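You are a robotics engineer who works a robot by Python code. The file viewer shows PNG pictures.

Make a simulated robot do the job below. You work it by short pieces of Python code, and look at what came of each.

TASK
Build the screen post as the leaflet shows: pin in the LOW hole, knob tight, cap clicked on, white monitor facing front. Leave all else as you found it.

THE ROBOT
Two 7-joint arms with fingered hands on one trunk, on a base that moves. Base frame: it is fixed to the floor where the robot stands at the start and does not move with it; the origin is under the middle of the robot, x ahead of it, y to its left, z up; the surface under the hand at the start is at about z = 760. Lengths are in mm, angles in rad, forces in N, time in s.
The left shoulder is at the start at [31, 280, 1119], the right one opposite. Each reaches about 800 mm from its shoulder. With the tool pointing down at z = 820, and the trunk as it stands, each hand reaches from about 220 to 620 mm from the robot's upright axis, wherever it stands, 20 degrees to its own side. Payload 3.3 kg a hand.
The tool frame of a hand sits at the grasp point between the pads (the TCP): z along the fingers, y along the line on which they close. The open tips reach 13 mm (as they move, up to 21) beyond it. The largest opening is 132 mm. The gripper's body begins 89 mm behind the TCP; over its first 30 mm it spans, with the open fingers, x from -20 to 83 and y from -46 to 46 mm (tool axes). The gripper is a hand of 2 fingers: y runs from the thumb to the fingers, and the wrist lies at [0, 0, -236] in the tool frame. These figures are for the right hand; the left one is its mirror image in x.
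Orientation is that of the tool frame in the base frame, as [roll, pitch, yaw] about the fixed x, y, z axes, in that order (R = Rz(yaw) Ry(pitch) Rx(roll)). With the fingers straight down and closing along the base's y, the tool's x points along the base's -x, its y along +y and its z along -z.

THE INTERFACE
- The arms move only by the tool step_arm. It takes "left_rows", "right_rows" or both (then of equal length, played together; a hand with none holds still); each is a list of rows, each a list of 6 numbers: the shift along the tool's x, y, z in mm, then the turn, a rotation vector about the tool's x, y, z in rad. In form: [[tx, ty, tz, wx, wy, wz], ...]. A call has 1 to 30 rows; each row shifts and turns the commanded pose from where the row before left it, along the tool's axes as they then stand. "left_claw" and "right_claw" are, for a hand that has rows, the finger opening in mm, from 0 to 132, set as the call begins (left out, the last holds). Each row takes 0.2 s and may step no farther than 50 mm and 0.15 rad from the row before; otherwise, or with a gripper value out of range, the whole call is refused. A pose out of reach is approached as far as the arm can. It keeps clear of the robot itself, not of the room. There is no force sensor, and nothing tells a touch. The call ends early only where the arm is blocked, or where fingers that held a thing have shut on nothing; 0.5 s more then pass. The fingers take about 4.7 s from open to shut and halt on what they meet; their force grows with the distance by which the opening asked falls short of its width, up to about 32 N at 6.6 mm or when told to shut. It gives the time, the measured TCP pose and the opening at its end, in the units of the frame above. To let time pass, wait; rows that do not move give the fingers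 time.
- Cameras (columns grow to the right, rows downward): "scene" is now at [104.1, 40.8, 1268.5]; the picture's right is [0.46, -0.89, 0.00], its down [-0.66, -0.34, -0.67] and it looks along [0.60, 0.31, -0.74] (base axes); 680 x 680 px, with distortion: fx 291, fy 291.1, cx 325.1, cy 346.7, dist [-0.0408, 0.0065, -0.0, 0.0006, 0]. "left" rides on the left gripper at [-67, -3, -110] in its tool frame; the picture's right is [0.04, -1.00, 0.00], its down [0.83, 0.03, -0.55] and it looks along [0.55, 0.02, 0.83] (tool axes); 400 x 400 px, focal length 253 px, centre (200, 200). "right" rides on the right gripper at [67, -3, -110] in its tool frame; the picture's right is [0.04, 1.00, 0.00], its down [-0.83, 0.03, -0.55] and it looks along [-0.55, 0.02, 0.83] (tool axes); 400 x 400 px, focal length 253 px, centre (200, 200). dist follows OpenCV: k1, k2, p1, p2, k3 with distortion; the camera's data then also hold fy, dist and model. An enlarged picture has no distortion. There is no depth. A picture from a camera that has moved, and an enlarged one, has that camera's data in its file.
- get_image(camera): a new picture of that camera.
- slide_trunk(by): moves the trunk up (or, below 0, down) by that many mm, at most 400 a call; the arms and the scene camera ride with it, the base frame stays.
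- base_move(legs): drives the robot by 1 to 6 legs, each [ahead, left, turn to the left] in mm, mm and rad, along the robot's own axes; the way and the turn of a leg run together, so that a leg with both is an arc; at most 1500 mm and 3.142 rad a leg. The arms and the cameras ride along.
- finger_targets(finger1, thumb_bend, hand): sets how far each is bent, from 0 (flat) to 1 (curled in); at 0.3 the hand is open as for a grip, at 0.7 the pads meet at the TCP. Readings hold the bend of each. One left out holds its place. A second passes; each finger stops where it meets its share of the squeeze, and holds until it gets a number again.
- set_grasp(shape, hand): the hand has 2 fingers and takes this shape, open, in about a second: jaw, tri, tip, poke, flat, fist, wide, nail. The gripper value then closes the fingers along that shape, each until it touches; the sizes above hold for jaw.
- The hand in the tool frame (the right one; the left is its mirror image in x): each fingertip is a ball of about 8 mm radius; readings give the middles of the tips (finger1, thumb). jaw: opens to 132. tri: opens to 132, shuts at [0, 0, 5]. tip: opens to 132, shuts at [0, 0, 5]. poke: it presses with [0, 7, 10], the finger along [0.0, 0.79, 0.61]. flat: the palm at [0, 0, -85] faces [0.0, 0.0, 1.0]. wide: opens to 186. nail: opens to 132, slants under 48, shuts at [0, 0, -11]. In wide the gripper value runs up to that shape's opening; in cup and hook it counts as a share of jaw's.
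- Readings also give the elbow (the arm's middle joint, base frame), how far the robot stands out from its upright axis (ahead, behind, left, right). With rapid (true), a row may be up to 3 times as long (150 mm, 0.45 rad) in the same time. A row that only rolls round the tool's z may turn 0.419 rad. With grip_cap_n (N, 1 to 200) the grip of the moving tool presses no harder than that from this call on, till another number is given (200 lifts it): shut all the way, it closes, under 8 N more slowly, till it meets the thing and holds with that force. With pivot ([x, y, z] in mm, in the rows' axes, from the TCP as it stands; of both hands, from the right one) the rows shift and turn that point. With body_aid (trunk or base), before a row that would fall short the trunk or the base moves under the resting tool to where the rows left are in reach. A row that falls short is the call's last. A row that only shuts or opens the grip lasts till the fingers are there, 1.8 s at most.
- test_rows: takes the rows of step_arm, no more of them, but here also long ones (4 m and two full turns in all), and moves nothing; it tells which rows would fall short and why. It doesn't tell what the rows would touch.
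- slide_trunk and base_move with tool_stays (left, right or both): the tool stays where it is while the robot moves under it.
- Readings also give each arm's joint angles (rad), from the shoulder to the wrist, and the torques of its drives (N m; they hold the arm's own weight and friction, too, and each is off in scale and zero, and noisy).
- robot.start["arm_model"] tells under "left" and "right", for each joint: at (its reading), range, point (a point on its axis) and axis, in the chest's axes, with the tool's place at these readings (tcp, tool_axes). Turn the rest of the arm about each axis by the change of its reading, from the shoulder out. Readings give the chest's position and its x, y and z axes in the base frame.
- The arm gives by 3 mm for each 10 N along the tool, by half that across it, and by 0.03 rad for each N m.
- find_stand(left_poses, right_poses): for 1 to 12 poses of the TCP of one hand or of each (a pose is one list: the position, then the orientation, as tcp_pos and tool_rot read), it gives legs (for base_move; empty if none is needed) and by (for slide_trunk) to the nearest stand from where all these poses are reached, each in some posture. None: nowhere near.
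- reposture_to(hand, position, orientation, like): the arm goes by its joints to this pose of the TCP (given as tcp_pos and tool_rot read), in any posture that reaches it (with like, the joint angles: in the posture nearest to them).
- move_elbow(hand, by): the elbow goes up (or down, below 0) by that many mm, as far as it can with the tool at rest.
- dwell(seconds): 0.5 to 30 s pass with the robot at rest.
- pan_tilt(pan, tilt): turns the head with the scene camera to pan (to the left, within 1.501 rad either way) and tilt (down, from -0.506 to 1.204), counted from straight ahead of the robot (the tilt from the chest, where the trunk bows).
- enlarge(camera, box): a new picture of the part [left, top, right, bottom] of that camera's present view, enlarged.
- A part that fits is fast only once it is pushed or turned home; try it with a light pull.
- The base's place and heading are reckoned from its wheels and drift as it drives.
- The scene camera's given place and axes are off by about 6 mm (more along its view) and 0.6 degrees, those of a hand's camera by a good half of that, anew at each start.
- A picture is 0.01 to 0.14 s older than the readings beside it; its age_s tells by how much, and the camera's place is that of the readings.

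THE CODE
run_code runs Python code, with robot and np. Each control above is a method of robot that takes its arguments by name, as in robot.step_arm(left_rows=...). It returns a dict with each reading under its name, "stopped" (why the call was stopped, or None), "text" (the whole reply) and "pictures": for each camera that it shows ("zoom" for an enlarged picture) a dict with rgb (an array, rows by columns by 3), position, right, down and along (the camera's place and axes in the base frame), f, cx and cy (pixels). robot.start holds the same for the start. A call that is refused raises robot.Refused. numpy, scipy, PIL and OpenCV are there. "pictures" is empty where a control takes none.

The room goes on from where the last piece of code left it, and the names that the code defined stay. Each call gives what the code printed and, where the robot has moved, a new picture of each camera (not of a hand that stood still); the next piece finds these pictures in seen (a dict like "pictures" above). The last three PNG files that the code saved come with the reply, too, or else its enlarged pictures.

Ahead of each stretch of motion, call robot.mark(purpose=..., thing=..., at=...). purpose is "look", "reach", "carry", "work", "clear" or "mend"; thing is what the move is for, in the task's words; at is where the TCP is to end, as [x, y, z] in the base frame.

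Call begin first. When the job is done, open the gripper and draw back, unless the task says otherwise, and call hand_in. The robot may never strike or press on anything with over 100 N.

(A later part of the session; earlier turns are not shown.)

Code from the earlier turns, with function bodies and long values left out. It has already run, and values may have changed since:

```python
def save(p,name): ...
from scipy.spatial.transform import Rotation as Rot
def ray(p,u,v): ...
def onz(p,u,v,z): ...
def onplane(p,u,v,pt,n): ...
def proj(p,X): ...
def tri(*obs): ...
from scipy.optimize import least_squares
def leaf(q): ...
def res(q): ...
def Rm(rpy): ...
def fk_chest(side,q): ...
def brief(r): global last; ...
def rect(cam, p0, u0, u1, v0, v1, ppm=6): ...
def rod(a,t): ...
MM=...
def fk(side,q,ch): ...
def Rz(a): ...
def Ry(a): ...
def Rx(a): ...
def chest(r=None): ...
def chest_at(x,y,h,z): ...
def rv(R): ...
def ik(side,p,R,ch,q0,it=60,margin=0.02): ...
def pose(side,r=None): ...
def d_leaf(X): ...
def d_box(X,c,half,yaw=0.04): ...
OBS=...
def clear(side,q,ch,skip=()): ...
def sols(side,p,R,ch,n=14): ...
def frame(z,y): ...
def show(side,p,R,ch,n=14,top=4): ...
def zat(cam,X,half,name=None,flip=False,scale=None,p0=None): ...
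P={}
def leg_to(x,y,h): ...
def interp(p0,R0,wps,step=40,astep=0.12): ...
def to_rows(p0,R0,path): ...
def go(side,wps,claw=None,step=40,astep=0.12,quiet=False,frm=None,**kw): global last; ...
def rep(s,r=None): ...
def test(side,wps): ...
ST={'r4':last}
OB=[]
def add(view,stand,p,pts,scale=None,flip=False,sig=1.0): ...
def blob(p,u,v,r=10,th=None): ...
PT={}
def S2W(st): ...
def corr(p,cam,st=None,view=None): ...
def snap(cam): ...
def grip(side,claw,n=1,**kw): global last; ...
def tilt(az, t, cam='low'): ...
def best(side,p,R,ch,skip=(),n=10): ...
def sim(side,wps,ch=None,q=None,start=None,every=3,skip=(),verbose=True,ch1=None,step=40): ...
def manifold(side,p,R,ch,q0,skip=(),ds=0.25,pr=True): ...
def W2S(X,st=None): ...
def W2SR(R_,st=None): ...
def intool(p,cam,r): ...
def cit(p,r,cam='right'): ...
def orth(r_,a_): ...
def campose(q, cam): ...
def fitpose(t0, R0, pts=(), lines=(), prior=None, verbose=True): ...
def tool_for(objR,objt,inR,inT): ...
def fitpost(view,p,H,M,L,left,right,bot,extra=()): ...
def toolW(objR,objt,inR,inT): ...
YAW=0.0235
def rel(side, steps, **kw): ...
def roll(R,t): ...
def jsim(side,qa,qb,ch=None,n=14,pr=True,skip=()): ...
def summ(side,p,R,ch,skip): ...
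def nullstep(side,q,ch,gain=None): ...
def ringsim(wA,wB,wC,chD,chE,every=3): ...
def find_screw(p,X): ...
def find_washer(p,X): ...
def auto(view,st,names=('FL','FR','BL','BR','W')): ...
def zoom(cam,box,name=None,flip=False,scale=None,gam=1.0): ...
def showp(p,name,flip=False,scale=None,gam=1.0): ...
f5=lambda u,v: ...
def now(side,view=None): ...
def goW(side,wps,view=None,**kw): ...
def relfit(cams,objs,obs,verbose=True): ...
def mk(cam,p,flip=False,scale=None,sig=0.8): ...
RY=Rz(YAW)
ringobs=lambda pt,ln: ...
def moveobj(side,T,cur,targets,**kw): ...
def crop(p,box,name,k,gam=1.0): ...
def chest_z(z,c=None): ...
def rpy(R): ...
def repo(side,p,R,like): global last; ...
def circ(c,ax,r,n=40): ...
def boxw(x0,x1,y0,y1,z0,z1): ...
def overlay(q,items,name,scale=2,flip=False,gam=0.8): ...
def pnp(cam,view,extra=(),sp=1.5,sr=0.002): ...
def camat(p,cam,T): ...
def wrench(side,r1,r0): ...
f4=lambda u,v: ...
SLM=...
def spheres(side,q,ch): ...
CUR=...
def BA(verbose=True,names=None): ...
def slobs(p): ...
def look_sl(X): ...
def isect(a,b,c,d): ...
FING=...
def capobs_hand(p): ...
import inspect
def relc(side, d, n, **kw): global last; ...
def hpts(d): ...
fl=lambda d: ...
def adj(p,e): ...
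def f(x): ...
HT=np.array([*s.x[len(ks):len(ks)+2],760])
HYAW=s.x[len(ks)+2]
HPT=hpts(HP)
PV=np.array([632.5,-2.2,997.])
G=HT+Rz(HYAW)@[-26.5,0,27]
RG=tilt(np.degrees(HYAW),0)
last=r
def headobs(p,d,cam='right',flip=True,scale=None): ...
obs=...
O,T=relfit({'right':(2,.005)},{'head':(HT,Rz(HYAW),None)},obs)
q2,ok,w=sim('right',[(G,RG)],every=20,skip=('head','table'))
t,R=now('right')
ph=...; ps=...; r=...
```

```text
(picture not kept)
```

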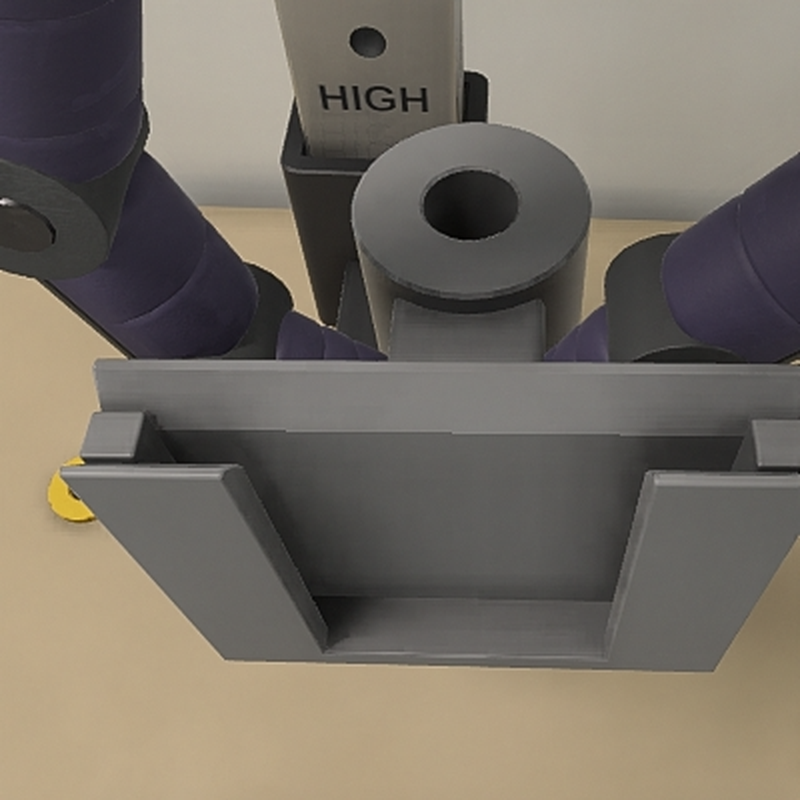

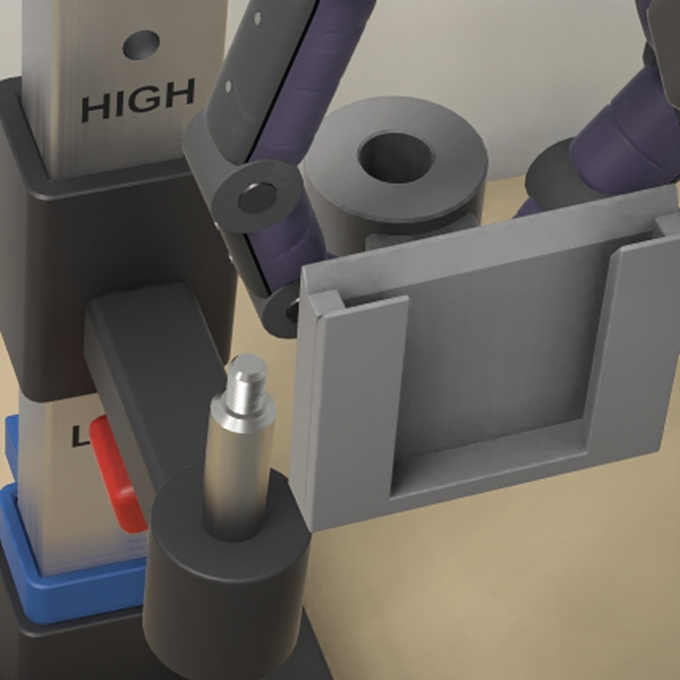

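```python
HOBS={'hole':(470,203),'bt+':(95,358),'ft+':(62,474),'lt+':(225,477),'lt-':(656,483),'fb+':(225,659),'fb-':(714,672),'fl+':(326,653),'fl-':(607,661),'1W+':(93,411),'1i+':(146,411),'2i+':(135,459),'2W+':(80,458),'1i-':(751,419),'2i-':(758,467)}
obs=headobs(ph,HOBS)+headobs(ps,{'hole':(396,156),'bt+':(301,266),'bt-':(675,183),'ft+':(321,317),'lt+':(408,297),'lt-':(619,251),'fb+':(311,533),'fb-':(660,450),'fl+':(391,497),'fl-':(585,451),'bb+':(289,478)},'scene',False)
pt,ln=mk('right',ph,flip=True); obs+=pt('st',PT['hH']+[-1,0,0],(367.5,42))
pt,ln=mk('scene',ps); obs+=pt('st',PT['hH']+[-1,0,0],(140.5,44.5))+pt('pv',[0,0,0],(248,364))
O,T=relfit({'right':(1.5,.004),'scene':(1.5,.003)},{'head':(PV+[0,-31,15],RY,[5,5,5,.05,.05,.05]),'st':(np.zeros(3),np.eye(3),[1,1,.5,1e-6,1e-6,1e-6]),'pv':(PV,np.eye(3),[1,1.5,1,1e-4,1e-4,1e-4])},obs)
print(O['head'][0]-O['pv'][0], T['right'][0])
tt,RT=T['right']; HIN=(RT.T@(O['head'][0]-tt),RT.T@O['head'][1]); print(HIN)
print(SLM if 'SLM' in globals() and False else '')
q=corr(ps,'scene',CUR)
overlay(q,[((O['pv'][0],Ry(-0.02)),[circ([0,0,0],3.2),circ([0,0,-13],6),circ([0,0,-49.5],18)] )],'a.png',scale=1) if 'z' not in inspect.signature(circ).parameters else None
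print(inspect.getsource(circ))
```

```text
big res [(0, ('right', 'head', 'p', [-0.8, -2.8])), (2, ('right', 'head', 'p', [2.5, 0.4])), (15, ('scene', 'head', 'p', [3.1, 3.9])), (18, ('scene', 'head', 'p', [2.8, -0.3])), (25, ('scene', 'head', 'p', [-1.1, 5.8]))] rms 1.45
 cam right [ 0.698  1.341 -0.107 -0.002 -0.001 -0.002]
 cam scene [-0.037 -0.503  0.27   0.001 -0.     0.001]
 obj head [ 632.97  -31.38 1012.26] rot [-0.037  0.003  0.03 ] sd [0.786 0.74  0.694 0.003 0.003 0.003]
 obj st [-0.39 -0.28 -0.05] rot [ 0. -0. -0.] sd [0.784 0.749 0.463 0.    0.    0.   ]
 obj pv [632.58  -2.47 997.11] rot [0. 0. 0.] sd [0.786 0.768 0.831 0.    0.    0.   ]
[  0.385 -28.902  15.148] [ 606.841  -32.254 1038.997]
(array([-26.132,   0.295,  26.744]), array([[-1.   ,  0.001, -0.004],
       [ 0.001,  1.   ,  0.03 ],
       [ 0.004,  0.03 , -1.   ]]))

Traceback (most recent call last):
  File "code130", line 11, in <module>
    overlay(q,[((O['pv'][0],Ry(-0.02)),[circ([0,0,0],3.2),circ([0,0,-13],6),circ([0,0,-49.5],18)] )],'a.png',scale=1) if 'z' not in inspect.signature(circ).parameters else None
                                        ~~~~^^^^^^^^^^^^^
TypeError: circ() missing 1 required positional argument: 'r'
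at 189 s; pictures: none, as the robot has not moved
```

```python
PV=O['pv'][0]; RP=RY@Ry(-0.018); ST['r57']=last
r=moveobj('right',T,O['head'],[(PV+[0,0,9],RP,10),(PV+RP@[0,0,-6],RP,4)])
ST['r58']=r
ph=zat('right',W2S(PV+[-25,0,22]),110,'a.png',True); P['r58']=ph
ps=zat('scene',W2S(PV+[-10,0,-5]),32,'b.png'); P['s58']=ps
```

```text
right t 190.2 [ 604.6   -4.5 1017.6] move err [-0.5  0.7  0.4] [-0.001  0.003 -0.004] w 17.5 elb [527.3, -197.3, 1378.5] 
   q [1.957, 0.935, -2.1, 1.95, -1.25, 0.113, 1.41] tq [10.89, -2.7, 6.1, -0.95, 0.08, -0.04, -0.09] (9, 'slider', 'fing')
at 190 s; pictures: scene, right, a.png, b.png
```

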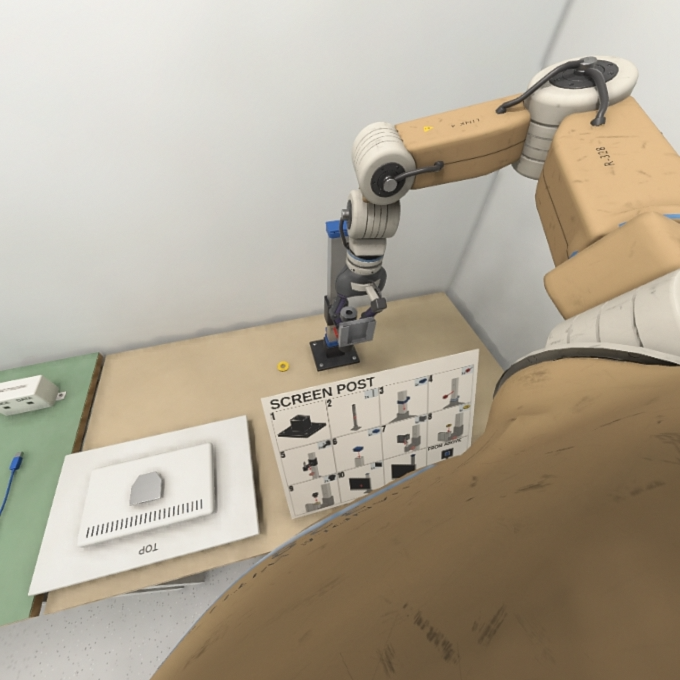

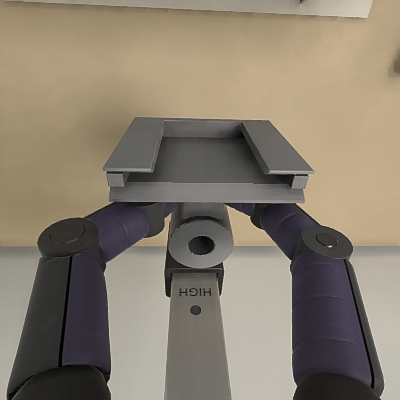

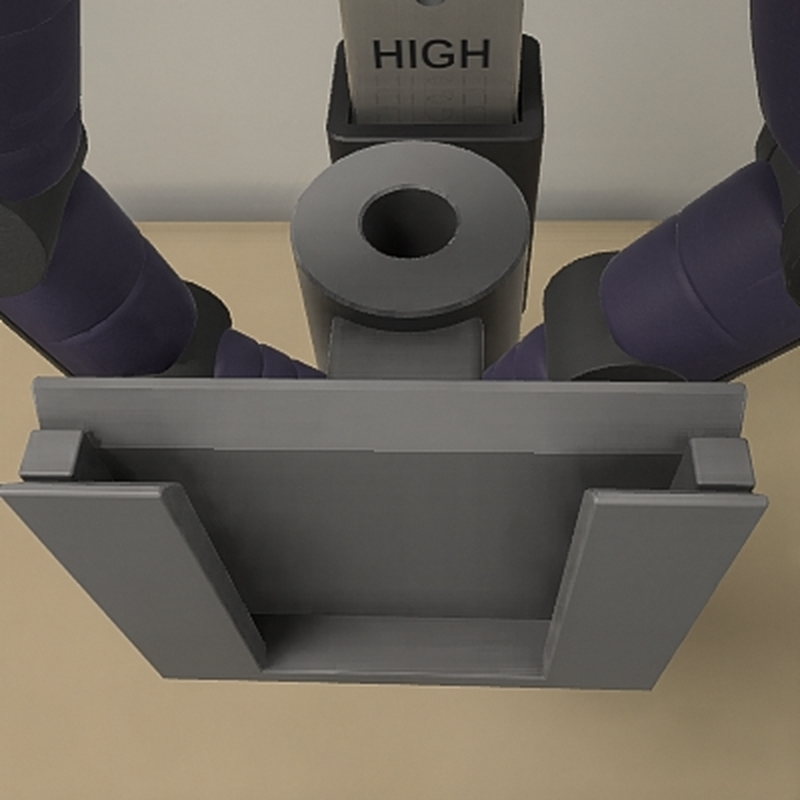

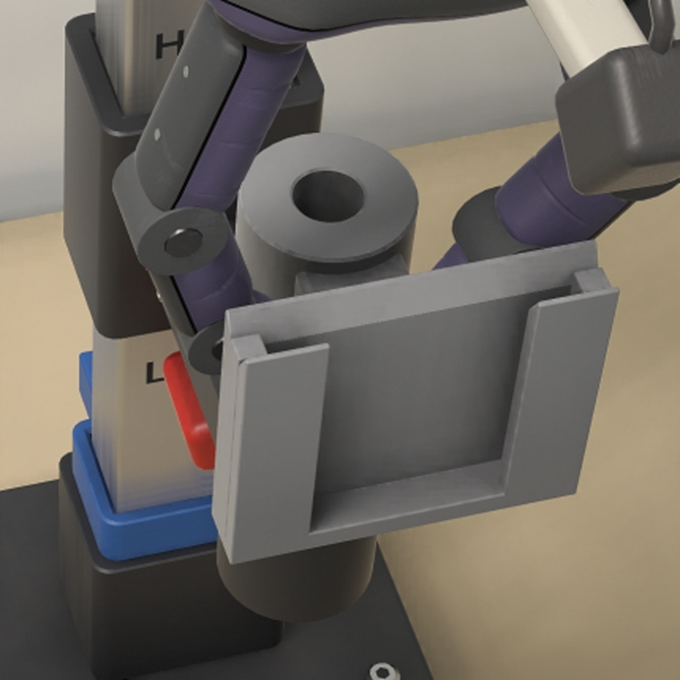

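```python
r=relc('right',RP@[0,0,-18],5); F=wrench('right',r,ST['r58']); print(F, now('right')[0])
if F[2]>-6:
    r=relc('right',RP@[0,0,-27],7); F=wrench('right',r,ST['r58']); print(F, now('right')[0])
ph=zat('right',W2S(PV+[-25,0,-15]),110,'a.png',True); P['r59']=ph
ps=zat('scene',W2S(PV+[-10,0,-25]),32,'b.png'); P['s59']=ps
```

```text
stop None [604.7, -2.6, 1001.3] w 17.5 [[-0.2, 17.5, 5.0], [0.1, -14.6, 4.5]]
[ 0.   0.6 -0.4] [605.413  -3.804 999.446]
stop None [604.4, -2.1, 974.3] w 17.5 [[-0.2, 17.5, 5.0], [0.1, -14.6, 4.5]]
[ 0.7  0.1 -2.2] [605.052  -4.54  974.09 ]
at 193 s; pictures: scene, right, a.png, b.png
```

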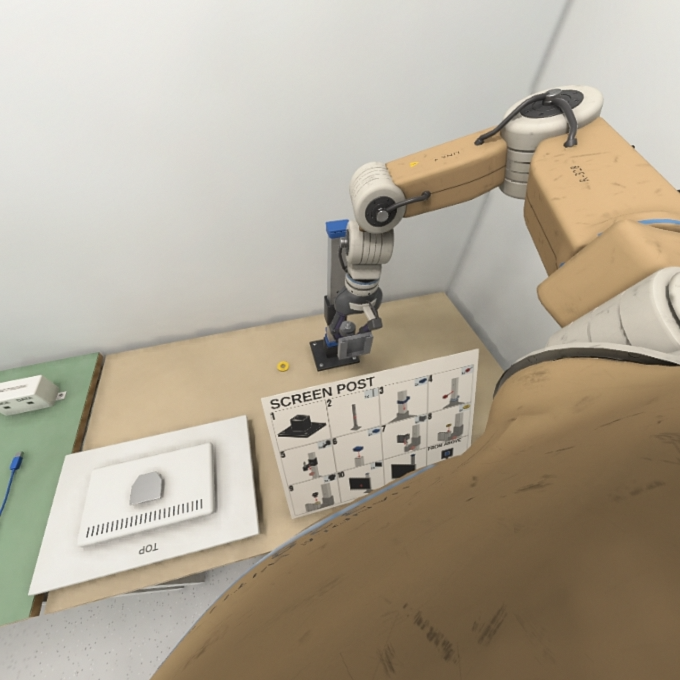

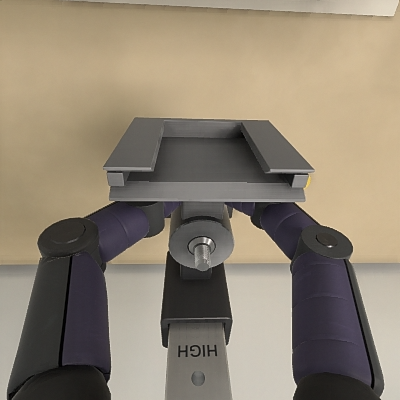

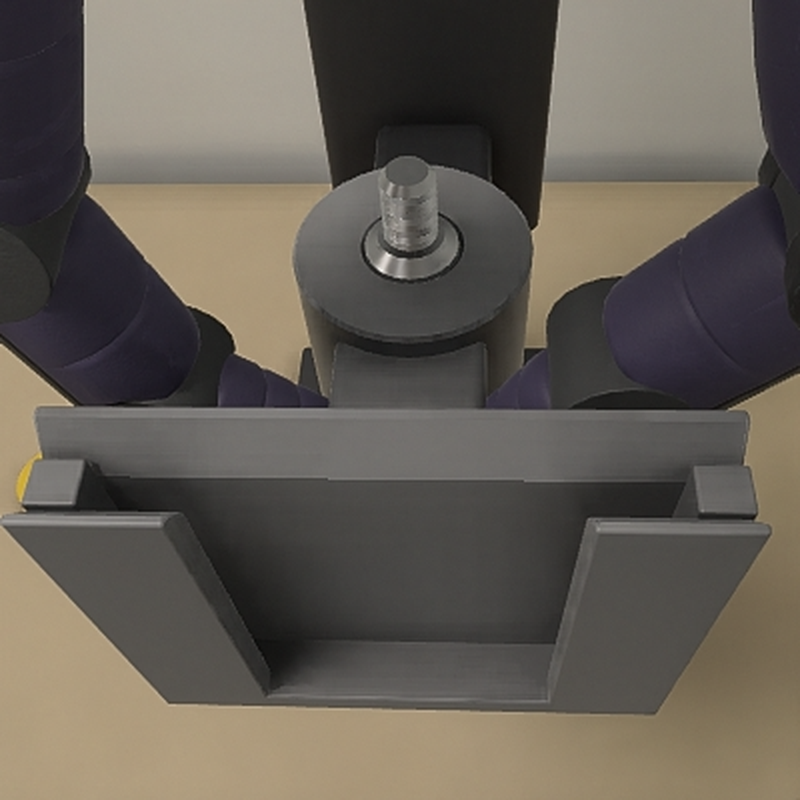

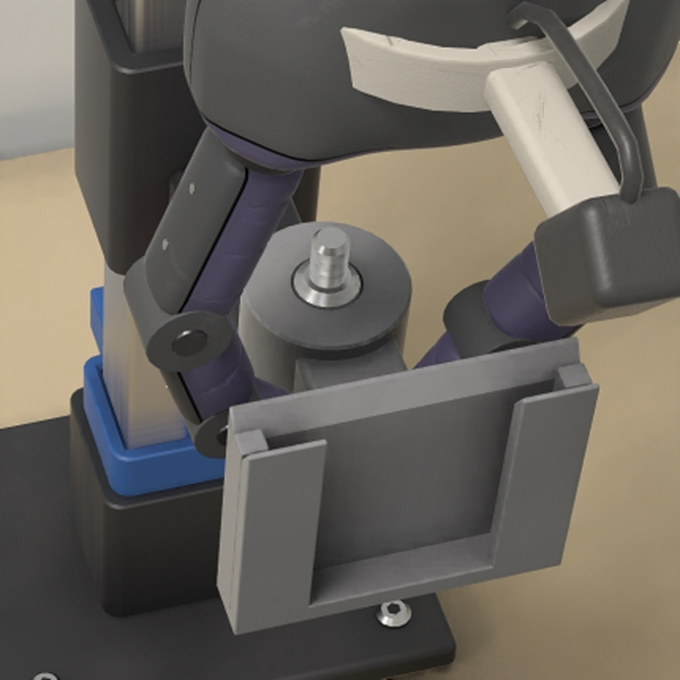

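```python
obs=headobs(ph,{'bt+':(35,407),'bt-':(749,410),'ft+':(2,523),'ft-':(772,531),'lt+':(165,525),'lt-':(598,529),'fb+':(168,704),'fb-':(657,715),'fl+':(269,696),'fl-':(549,703),'1W+':(35,459),'1i+':(87,459),'2i+':(77,508),'2W+':(22,507),'1i-':(693,465),'2i-':(700,514)})+headobs(ps,{'bt+':(229,408),'bt-':(577,339),'ft+':(243,460),'lt+':(326,441),'lt-':(524,401),'ft-':(599,386),'fb+':(235,634),'fb-':(561,564),'fl+':(310,605),'fl-':(492,567)},'scene',False)
pt,ln=mk('right',ph,flip=True); obs+=pt('pv',[0,0,0],(406,171))
pt,ln=mk('scene',ps); obs+=pt('pv',[0,0,0],(331,237))
O,T=relfit({'right':(1.5,.004),'scene':(1.5,.003)},{'head':(PV+[0,0,-49],RY,[5,5,5,.05,.05,.05]),'pv':(PV,np.eye(3),[2,2,1,1e-4,1e-4,1e-4])},obs)
print(O['head'][1].T@(O['pv'][0]-O['head'][0]))
WS=np.array([714.7,157.2,760.]); FING[0]=45
for cz in (1260,1230,1200,1170):
  for az,tl in ((0,0),(27,0),(60,0),(27,6),(45,6),(27,12)):
    ms=manifold('right',WS+[0,0,8],tilt(az,tl),chest_z(cz))
    print(cz,az,tl,summ('right',ms,chest_z(cz)) if False else len(ms))
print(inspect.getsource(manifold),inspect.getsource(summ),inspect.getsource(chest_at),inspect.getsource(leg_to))
```

```text
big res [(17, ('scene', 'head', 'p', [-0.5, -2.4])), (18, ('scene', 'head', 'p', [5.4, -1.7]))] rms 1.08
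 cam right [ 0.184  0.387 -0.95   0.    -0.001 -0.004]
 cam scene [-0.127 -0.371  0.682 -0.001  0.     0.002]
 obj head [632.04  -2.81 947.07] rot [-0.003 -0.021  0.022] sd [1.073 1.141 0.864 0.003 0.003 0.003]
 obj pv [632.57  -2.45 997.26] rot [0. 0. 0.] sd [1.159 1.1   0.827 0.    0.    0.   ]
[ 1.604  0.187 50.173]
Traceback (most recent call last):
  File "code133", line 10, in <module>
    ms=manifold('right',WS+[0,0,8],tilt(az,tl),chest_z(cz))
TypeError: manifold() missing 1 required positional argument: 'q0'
at 193 s; pictures: none, as the robot has not moved
```

```python
HEADP=O['head']; PV=O['pv'][0]
print(MM['right']['lim'].round(2).tolist(), last['stands out'], last['trunk travel left (down, up)'])
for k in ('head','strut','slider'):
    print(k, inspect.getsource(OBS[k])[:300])
SK=('head','table')
for az,tl in ((0,0),(30,0),(60,0),(30,6),(50,6),(30,12)):
    Rw=tilt(az,tl)
    q1,ok1,w1=sim('right',[(np.array([603,-4,1035.]),tilt(1,0)),(np.array([625,90,1035.]),tilt(az*0.6,tl)),(WS+[-5,0,220],Rw)],skip=SK+('slider',),verbose=False)
    for cz in (1250,1220,1190,1160):
        q2,ok2,w2=sim('right',[(WS+[0,0,8],Rw)],ch=chest_z(cz),q=q1,skip=SK,verbose=False)
        print(az,tl,cz,ok1,w1,q1.round(2),'|',ok2,w2,q2.round(2))
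```

```text
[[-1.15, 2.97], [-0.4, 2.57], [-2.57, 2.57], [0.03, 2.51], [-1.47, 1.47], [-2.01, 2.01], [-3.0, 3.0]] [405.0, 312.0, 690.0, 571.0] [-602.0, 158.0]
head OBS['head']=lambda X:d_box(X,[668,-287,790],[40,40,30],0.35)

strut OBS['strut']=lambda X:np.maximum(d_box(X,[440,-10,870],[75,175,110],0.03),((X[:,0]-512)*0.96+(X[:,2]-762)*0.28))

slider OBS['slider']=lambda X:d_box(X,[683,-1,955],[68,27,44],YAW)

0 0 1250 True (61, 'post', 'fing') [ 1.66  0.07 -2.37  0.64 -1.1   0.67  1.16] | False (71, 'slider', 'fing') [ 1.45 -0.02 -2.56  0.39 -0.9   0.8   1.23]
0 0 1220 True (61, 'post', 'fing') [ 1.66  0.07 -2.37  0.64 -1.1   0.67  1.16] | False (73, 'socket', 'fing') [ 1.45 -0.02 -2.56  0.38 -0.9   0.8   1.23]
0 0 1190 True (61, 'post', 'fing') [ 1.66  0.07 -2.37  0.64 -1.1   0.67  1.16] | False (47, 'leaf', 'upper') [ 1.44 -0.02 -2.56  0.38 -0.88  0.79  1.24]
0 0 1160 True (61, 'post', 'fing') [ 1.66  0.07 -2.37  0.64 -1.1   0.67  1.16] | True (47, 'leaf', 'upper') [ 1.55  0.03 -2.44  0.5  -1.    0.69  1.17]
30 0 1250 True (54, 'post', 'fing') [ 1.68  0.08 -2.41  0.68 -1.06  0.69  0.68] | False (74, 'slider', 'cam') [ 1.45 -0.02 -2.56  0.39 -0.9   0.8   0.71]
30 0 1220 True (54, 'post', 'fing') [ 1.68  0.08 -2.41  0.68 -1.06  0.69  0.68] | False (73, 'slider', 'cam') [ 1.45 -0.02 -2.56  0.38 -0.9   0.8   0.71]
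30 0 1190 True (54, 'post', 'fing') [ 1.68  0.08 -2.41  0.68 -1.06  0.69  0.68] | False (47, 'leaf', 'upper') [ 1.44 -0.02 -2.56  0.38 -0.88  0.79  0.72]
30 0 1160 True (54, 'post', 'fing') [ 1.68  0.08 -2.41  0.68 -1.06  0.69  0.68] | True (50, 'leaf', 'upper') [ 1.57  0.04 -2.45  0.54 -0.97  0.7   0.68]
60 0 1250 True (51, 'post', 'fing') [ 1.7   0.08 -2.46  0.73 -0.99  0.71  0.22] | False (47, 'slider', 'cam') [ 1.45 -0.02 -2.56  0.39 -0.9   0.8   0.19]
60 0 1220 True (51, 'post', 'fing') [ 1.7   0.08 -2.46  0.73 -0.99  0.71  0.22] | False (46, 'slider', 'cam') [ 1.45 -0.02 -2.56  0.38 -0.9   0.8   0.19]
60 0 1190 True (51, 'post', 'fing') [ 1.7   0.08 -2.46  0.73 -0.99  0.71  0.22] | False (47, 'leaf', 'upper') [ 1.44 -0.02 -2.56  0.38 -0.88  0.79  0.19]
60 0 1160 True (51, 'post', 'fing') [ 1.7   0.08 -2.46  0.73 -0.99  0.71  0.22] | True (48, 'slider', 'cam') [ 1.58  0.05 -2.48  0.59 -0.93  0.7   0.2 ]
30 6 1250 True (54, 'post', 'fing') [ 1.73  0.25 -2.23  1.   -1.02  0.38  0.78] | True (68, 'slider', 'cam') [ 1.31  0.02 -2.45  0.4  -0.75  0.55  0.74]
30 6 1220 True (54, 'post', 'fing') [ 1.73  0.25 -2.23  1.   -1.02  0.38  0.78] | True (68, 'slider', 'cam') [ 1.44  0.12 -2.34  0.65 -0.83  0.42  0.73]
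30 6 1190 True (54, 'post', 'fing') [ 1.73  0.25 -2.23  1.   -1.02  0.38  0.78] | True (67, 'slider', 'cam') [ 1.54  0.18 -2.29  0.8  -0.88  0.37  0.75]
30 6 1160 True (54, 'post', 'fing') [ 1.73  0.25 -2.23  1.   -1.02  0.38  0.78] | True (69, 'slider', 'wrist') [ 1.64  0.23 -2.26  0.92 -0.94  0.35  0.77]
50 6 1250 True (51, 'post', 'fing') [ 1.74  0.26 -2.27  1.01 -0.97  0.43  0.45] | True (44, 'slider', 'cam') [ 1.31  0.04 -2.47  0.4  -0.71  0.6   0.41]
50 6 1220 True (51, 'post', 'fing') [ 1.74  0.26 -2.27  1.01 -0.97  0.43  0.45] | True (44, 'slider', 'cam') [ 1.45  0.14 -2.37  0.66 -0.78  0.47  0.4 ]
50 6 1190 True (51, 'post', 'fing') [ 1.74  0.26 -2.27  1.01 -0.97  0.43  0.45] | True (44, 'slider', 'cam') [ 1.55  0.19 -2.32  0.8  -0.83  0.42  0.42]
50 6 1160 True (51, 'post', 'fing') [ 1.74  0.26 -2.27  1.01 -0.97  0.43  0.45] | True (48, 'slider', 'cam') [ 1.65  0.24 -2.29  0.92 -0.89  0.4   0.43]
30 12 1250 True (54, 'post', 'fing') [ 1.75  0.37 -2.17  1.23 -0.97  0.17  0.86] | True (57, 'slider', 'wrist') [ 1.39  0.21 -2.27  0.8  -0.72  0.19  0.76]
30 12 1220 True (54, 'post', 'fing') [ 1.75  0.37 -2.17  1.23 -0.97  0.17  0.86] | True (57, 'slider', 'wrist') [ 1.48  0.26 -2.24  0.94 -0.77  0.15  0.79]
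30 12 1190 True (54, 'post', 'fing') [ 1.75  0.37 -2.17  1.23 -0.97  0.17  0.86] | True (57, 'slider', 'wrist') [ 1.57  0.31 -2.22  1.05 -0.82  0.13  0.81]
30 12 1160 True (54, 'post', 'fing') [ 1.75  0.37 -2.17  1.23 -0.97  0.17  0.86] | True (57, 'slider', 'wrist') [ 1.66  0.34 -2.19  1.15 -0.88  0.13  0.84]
at 193 s; pictures: none, as the robot has not moved
```

```python
OBS['head']=lambda X:d_box(X,[610,-3,977],[38,37,31],YAW)
RW=tilt(30,6)
robot.mark(purpose='clear',thing='head',at=[603,-2,1040])
r=grip('right',36)
r=robot.set_grasp(shape='nail',hand='right'); last=r; print(r['right_gripper_width'],r['right_fingertips'],r['right_bend'])
robot.mark(purpose='reach',thing='washer',at=W2S(WS+[0,0,4]).round().tolist())
r=goW('right',[(np.array([604,-4,1030.]),tilt(1,0),20),(np.array([606,15,1042.]),tilt(4,1),20),(np.array([630,100,1038.]),tilt(18,6),30),(WS+[-4,-2,215],RW,30)],claw=45)
print(r['right_fingertips'])
r=robot.slide_trunk(by=-100); last=r; print(r['stopped'],r['chest position'],r['right_gripper_width'],r['right_fingertips'],r['right_joint angles'])
sim('right',[(WS+[0,0,4],RW)],skip=('table',)); test('right',[(W2S(WS+[0,0,4]),W2SR(RW))])
```

```text
stop None w 38.3 [[0.2, 26.4, 5.2], [0.3, -27.1, 4.4]] [0.59, 0.58]
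124.8 [[0.6, 73.7, 6.0], [-0.7, -74.2, 4.8]] [0.31, 0.32]
right t 198.2 [710.8 155.7 977.2] err [0.1 0.5 2.2] [ 0.005 -0.004 -0.   ] w 43.0 elb [547.8, -9.3, 1347.8] 
   q [1.73, 0.286, -2.197, 1.045, -1.03, 0.335, 0.775] tq [16.25, -0.47, 4.43, -2.76, 0.13, -0.05, -0.08] chest z 1319.4 (76, 'slider', 'fing')
[[1.1, 29.8, -11.1], [0.6, -31.0, -11.0]]
None [128.3, 164.0, 1219.8] 43.0 [[1.1, 29.8, -11.1], [0.6, -31.0, -11.0]] [1.562, 0.332, -1.702, 0.904, -1.342, 0.01, 0.517]
0 [712. 157. 841.] True [ 1.5   0.29 -1.77  0.82 -1.25  0.03  0.49] elb [ 550.   -6. 1188.] (56, 'head', 'cam')
2 [715. 157. 764.] True [ 1.33  0.07 -1.97  0.35 -1.07  0.24  0.35] elb [ 517.   47. 1134.] (59, 'leaf', 'upper')
worst (56, 'head', 'cam') n 3
every row is in reach
right fingertips at the last pose, as now bent (base frame): [[697.0, 185.0, 774.0], [728.0, 133.0, 774.0]]
at 200 s; pictures: scene, right, left
```

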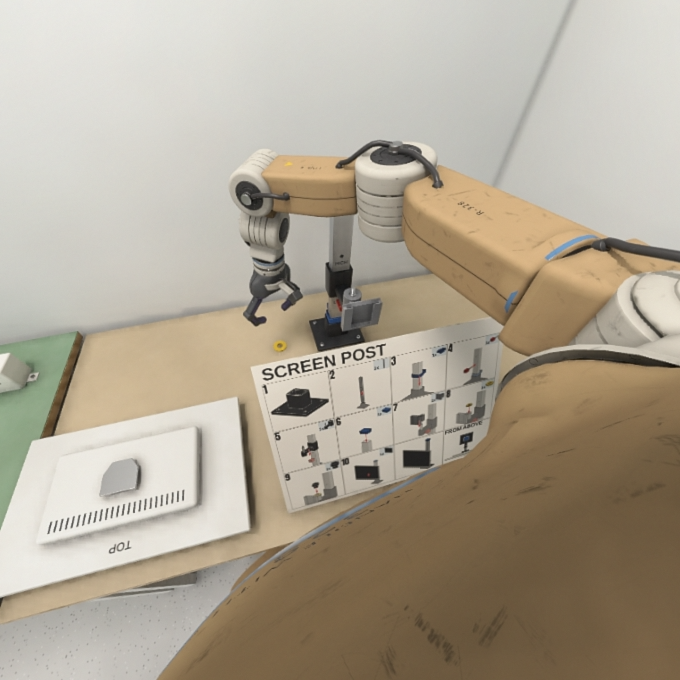

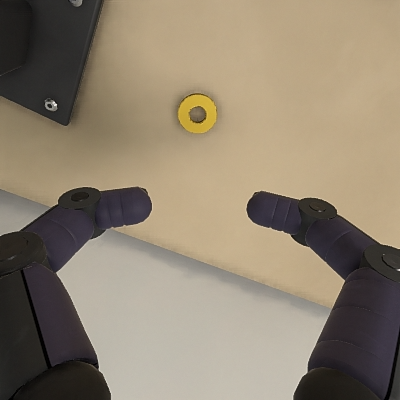

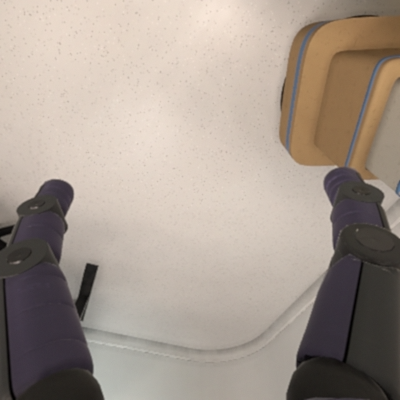

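```python
auto('r60',CUR); auto('s60',CUR)
t,R=now('right'); print(t,rv(R@RW.T))
ph=zat('right',W2S(WS+[0,0,4]),34,'a.png',True); P['r60']=ph
ps=zat('scene',W2S(t+[0,0,10]),30,'b.png'); P['s60']=ps
ps2=zat('scene',W2S(WS),16,'c.png'); P['s60w']=ps2
```

```text
r60 found (mm off) {'BL': array([ 0.1, -0.9]), 'W': array([ 0.4, -1.9])}
s60 found (mm off) {'FL': array([ 0.4, -0.1]), 'FR': array([0.5, 0.1]), 'BL': array([ 0.5, -0.2]), 'W': array([0. , 0.4])}
[710.956 157.25  877.354] [ 0.006 -0.005 -0.002]
at 200 s; pictures: a.png, b.png, c.png
```

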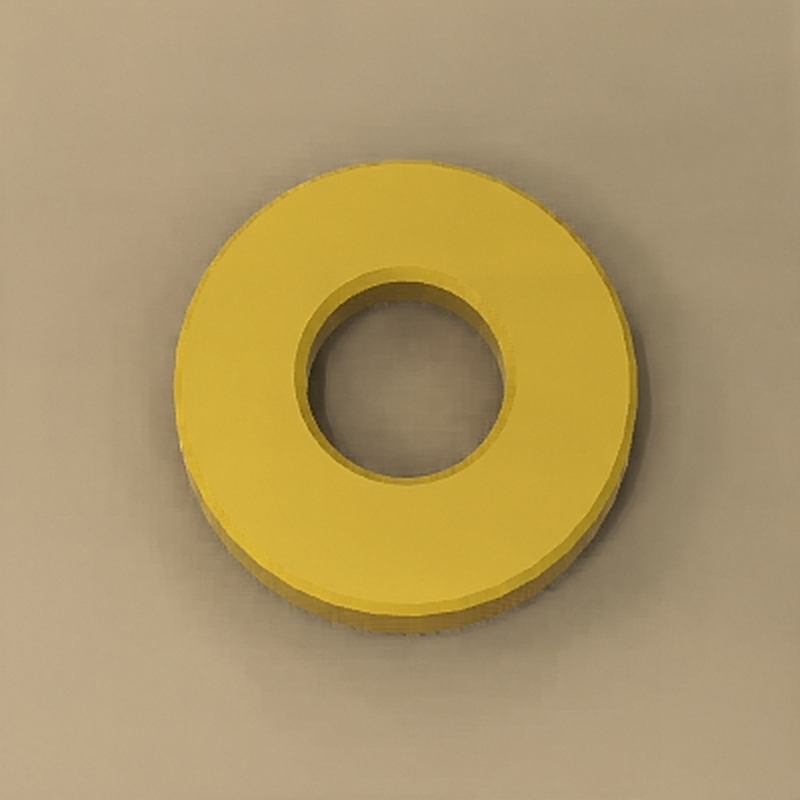

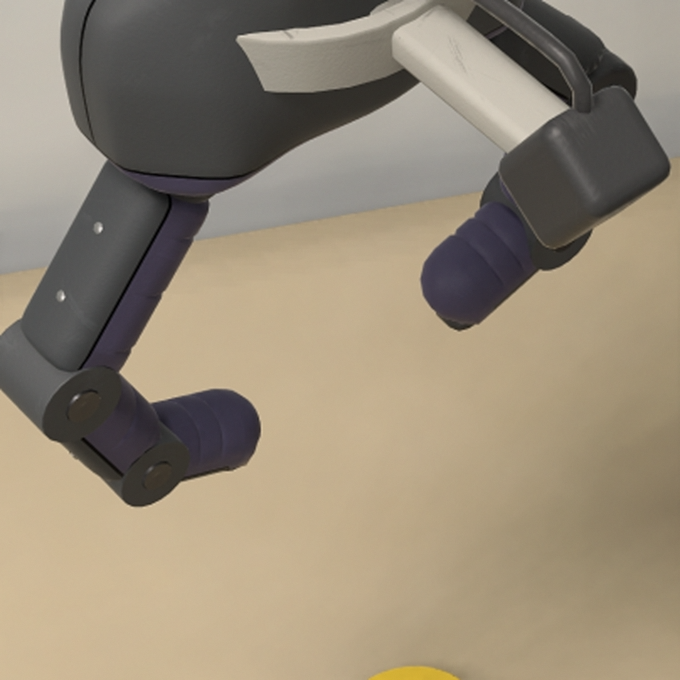

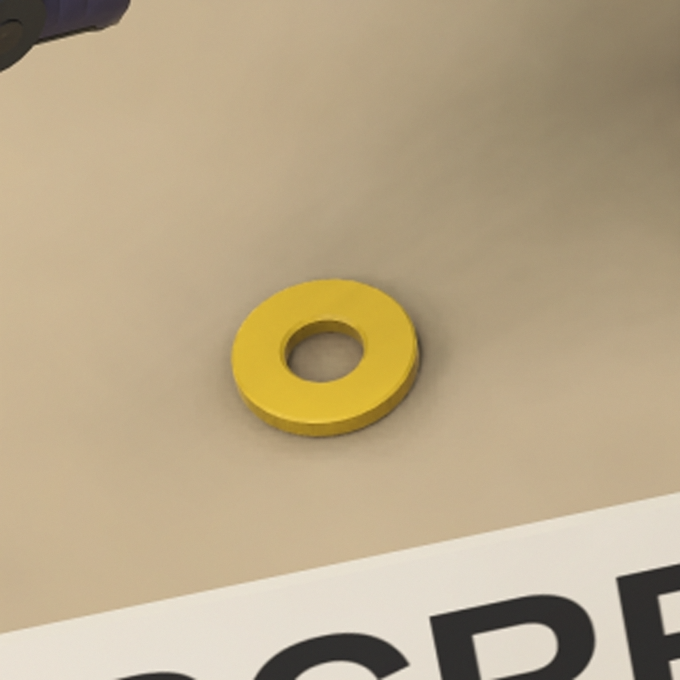

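```python
q=corr(ph,'right',CUR)
pts=np.array([onz(q,400-u/2,400-v/2,764.5) for u,v in [(174,385),(637,388),(405,159),(408,616),(308,378),(504,380)]]); print(np.linalg.norm(pts[0]-pts[1]),np.linalg.norm(pts[2]-pts[3]),np.linalg.norm(pts[4]-pts[5]),pts[:4].mean(0))
pt,ln=mk('right',ph,flip=True); obs=pt('st',PT['W'],(405,375))
o=[x for x in OB if x[0]=='r60' and x[4]=='BL'][0]; obs+=mk('right',o[3],scale=1)[0]('st',PT['BL'],(o[5],o[6]))
O,T=relfit({'right':(1.2,.003)},{'st':(np.zeros(3),np.eye(3),None)},obs); print(T['right'][0])
GW=WS+[0,0,2.5]-RW@[0.8,-0.6,-4.5]; print(GW)
r=go('right',[(GW+[0,0,40],RW,30),(GW+[0,0,9],RW,12)],frm=T['right']); ST['r61']=r
auto('r61',CUR,('BL',))
t,R=now('right'); print(t-GW,rv(R@RW.T))
ph=zat('right',W2S(WS+[0,0,10]),75,'a.png',True); P['r61']=ph
ps=zat('scene',W2S(WS+[0,0,10]),22,'b.png'); P['s61']=ps
```

```text
33.84492173425775 33.965898914130925 14.351157508771578 [713.585 156.793 764.5  ]
big res [] rms 0.05
 cam right [ 0.585  0.152  0.265  0.    -0.001  0.   ]
[711.621 157.435 877.687]
[715.496 158.353 758.108]
right t 201.8 [715.4 160.  767.6] [-3.141, 0.107, -2.615] err [-0.1  1.6  0.5] [ 0.001 -0.002  0.003] w 42.9 elb [521.6, 41.4, 1138.9] 
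   q [1.342, 0.101, -1.958, 0.415, -1.061, 0.223, 0.375] tq [15.61, -0.02, 2.58, -1.62, 0.12, -0.08, -0.05] chest [127.6, 164.1, 1221.8] (-10, 'table', 'fing')
r61 found (mm off) {}
[0.758 0.342 8.362] [ 0.    -0.001 -0.   ]
at 202 s; pictures: scene, right, z.png, a.png, b.png
```

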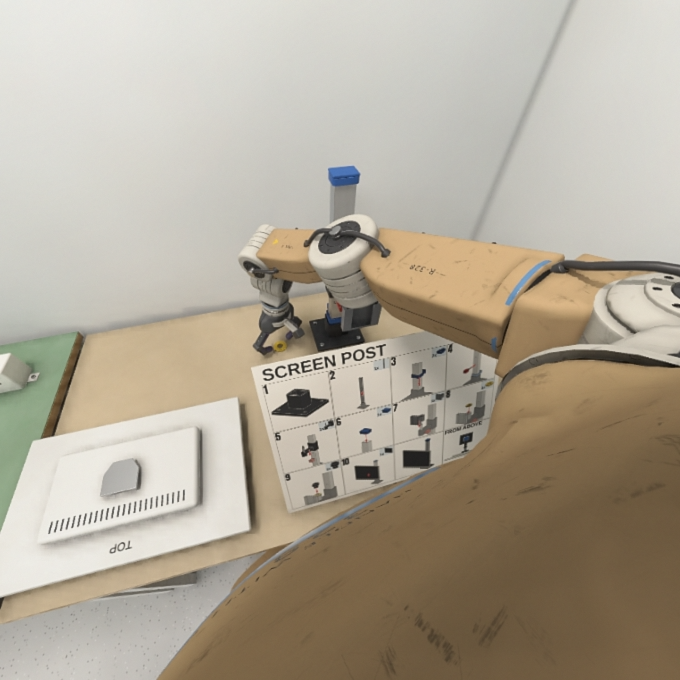

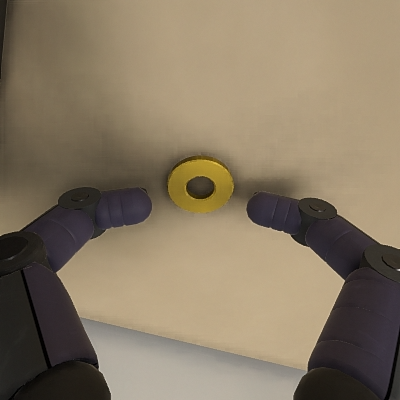

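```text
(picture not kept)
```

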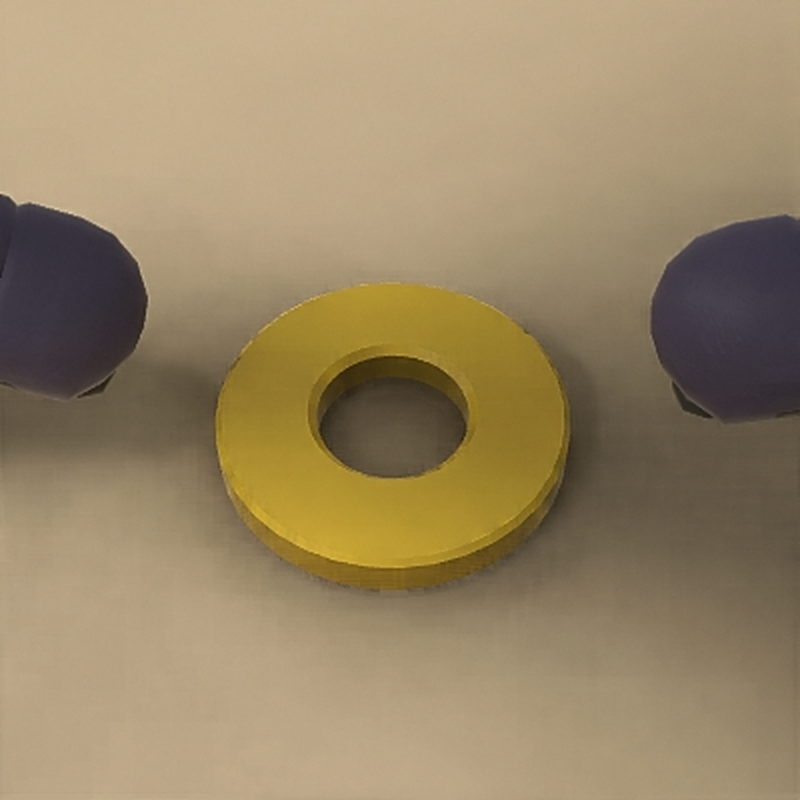

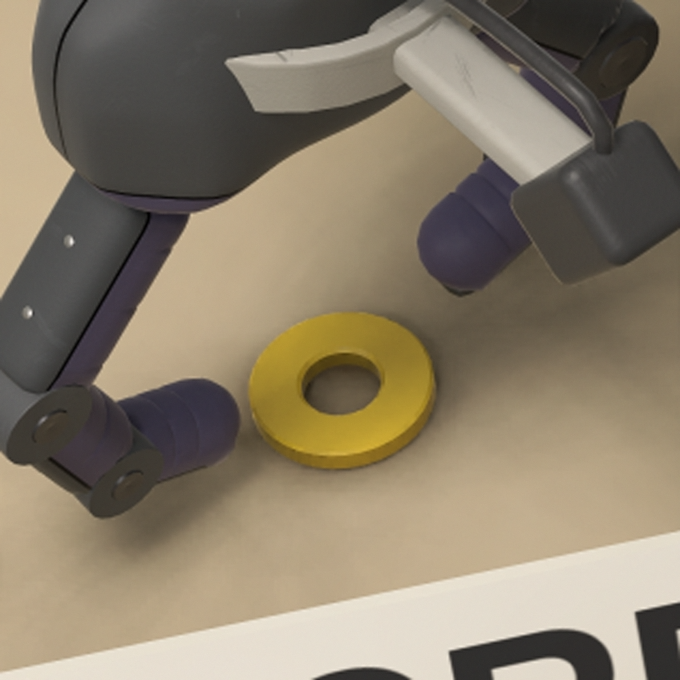

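```python
I3={'right':(np.zeros(3),np.eye(3))}
def fitcirc(q,items,t0,R0,prior=(20,20,20,.3,.3,1e-4),flip=True,sc=2):
    # items: (z,r,[(u,v)..]) circles about the local z axis
    W=q['rgb'].shape[0]; th=np.linspace(0,2*np.pi,721)
    def f(x):
        t=t0+x[:3]; R=R0@Rot.from_rotvec(x[3:]).as_matrix(); r=[]
        for z,rad,uvs in items:
            c=proj(q,t+np.column_stack([rad*np.cos(th),rad*np.sin(th),z+0*th])@R.T)
            for u,v in uvs:
                p=np.array((W-u/sc,W-v/sc) if flip else (u/sc,v/sc)); i=np.linalg.norm(c[:-1]-p,axis=1).argmin(); d=c[i+1]-c[i]; d/=np.linalg.norm(d); e=p-c[i]; r.append((d[0]*e[1]-d[1]*e[0])/0.6)
        return np.r_[r,x/np.array(prior)]
    s=least_squares(f,np.zeros(6),x_scale=[1,1,1,.01,.01,.01],diff_step=None,loss='soft_l1'); print('res',s.fun[:-6].round(1))
    return t0+s.x[:3],R0@Rot.from_rotvec(s.x[3:]).as_matrix()
qt=camat(ph,'right',I3)
tw,Rw_=fitcirc(qt,[(-0.5,17,[(216,420),(571,425),(395,283),(395,567)]),(-0.8,7.15,[(319,415),(468,417),(394,355),(394,478)])],np.array([0,0,2.]),R.T,prior=(20,20,20,.003,.003,1e-4))
print(tw, 'world rel', R@tw)
for uv in [(48,300),(753,320)]: print(onz(qt,400-uv[0]/2,400-uv[1]/2,-11))
for uv in [(103,390),(113,372),(685,411),(672,385)]: print(onz(qt,400-uv[0]/2,400-uv[1]/2,-3))
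print(last['right_fingertips'])
```

```text
res [ 0.  -0.  -0.6 -0.4  0.1  0.2  2.   1.2]
[ 2.6   -0.251  1.077] world rel [-2.015 -1.453 -1.345]
[ -0.683  30.981 -11.   ]
[ -0.511 -32.245 -11.   ]
[ 3.776 26.794 -3.   ]
[ 1.761 26.164 -3.   ]
[  4.292 -27.209  -3.   ]
[  1.499 -26.23   -3.   ]
[[1.1, 29.8, -11.1], [0.6, -31.0, -11.0]]
at 202 s; pictures: none, as the robot has not moved
```

```python
d=R@[2.4,0.2,0]; d[2]=-9.5
r=relc('right',d,4); print(wrench('right',r,ST['r61']), now('right')[0], r['right_joint torques'],ST['r61']['right_joint torques'])
ph=zat('right',W2S(WS+[0,0,6]),75,'a.png',True); P['r62']=ph
ps=zat('scene',W2S(WS+[0,0,10]),22,'b.png'); P['s62']=ps
```

```text
stop None [714.6, 160.4, 758.6] w 43.1 [[1.1, 29.8, -11.1], [0.6, -31.0, -11.0]]
[ 0.1 -0.2 -1.1] [714.475 158.655 757.222] [15.0, -0.2, 1.98, -2.03, 0.06, -0.1, -0.1] [15.61, -0.02, 2.58, -1.62, 0.12, -0.08, -0.05]
at 203 s; pictures: scene, right, a.png, b.png
```

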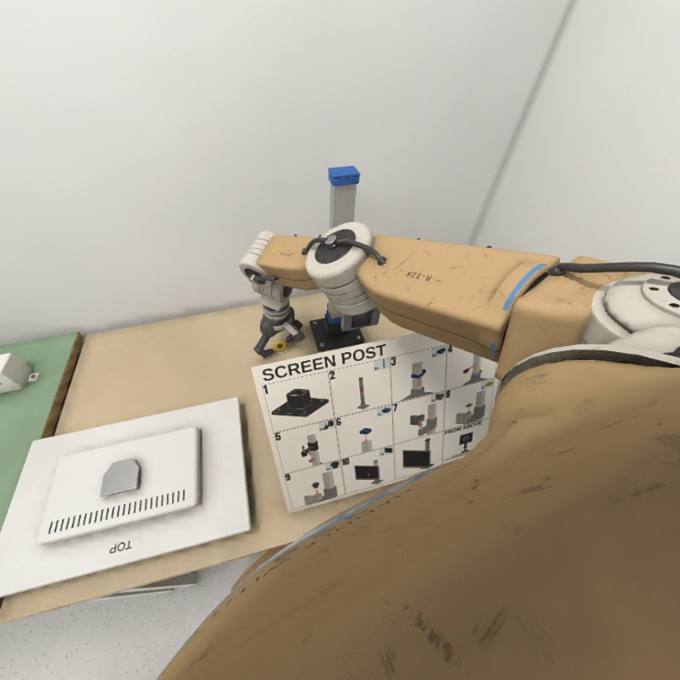

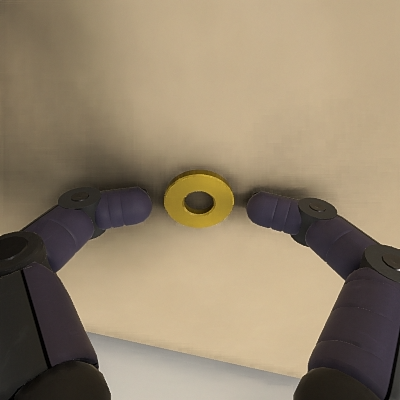

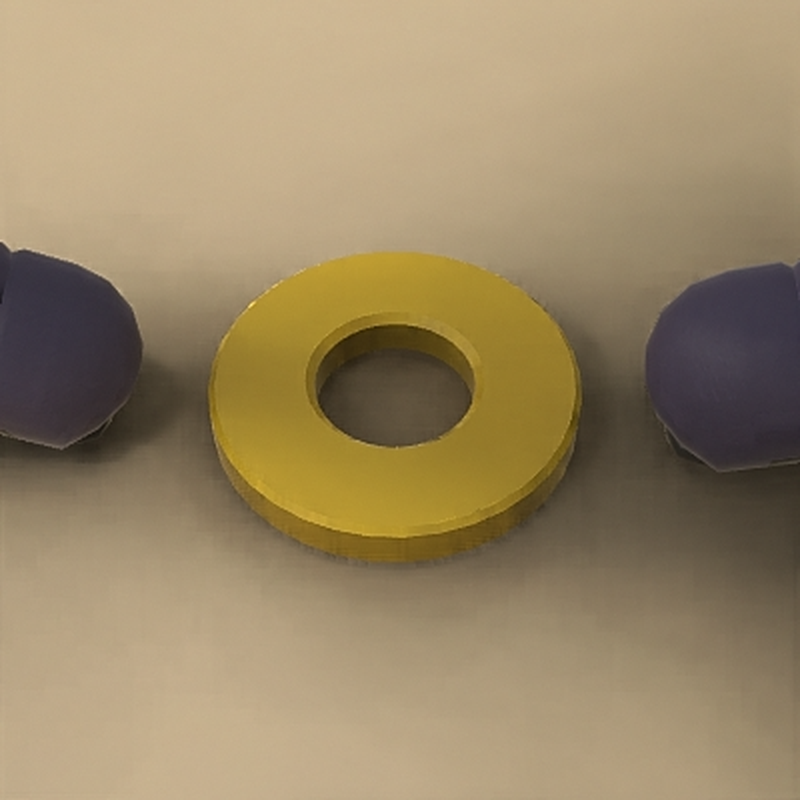

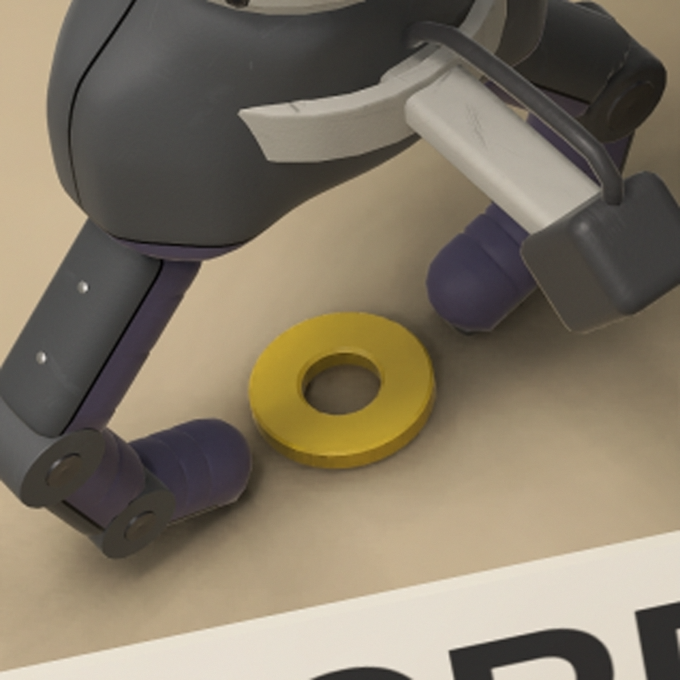

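```python
r=robot.step_arm(right_rows=[[0,0,0.6,0,0,0]]+[[0]*6]*4,right_claw=0,grip_cap_n=5); last=r; print(r['stopped'],r['time'],r['right_gripper_width'],r['right_fingertips'],wrench('right',r,ST['r61']))
ph=zat('right',W2S(WS+[0,0,6]),75,'a.png',True); P['r63']=ph
ps=zat('scene',W2S(WS+[0,0,10]),22,'b.png'); P['s63']=ps
```

```text
None 204.9 28.4 [[0.1, 20.8, -11.4], [0.0, -22.8, -12.4]] [-0.3  0.2 -1.4]
at 205 s; pictures: scene, right, a.png, b.png
```

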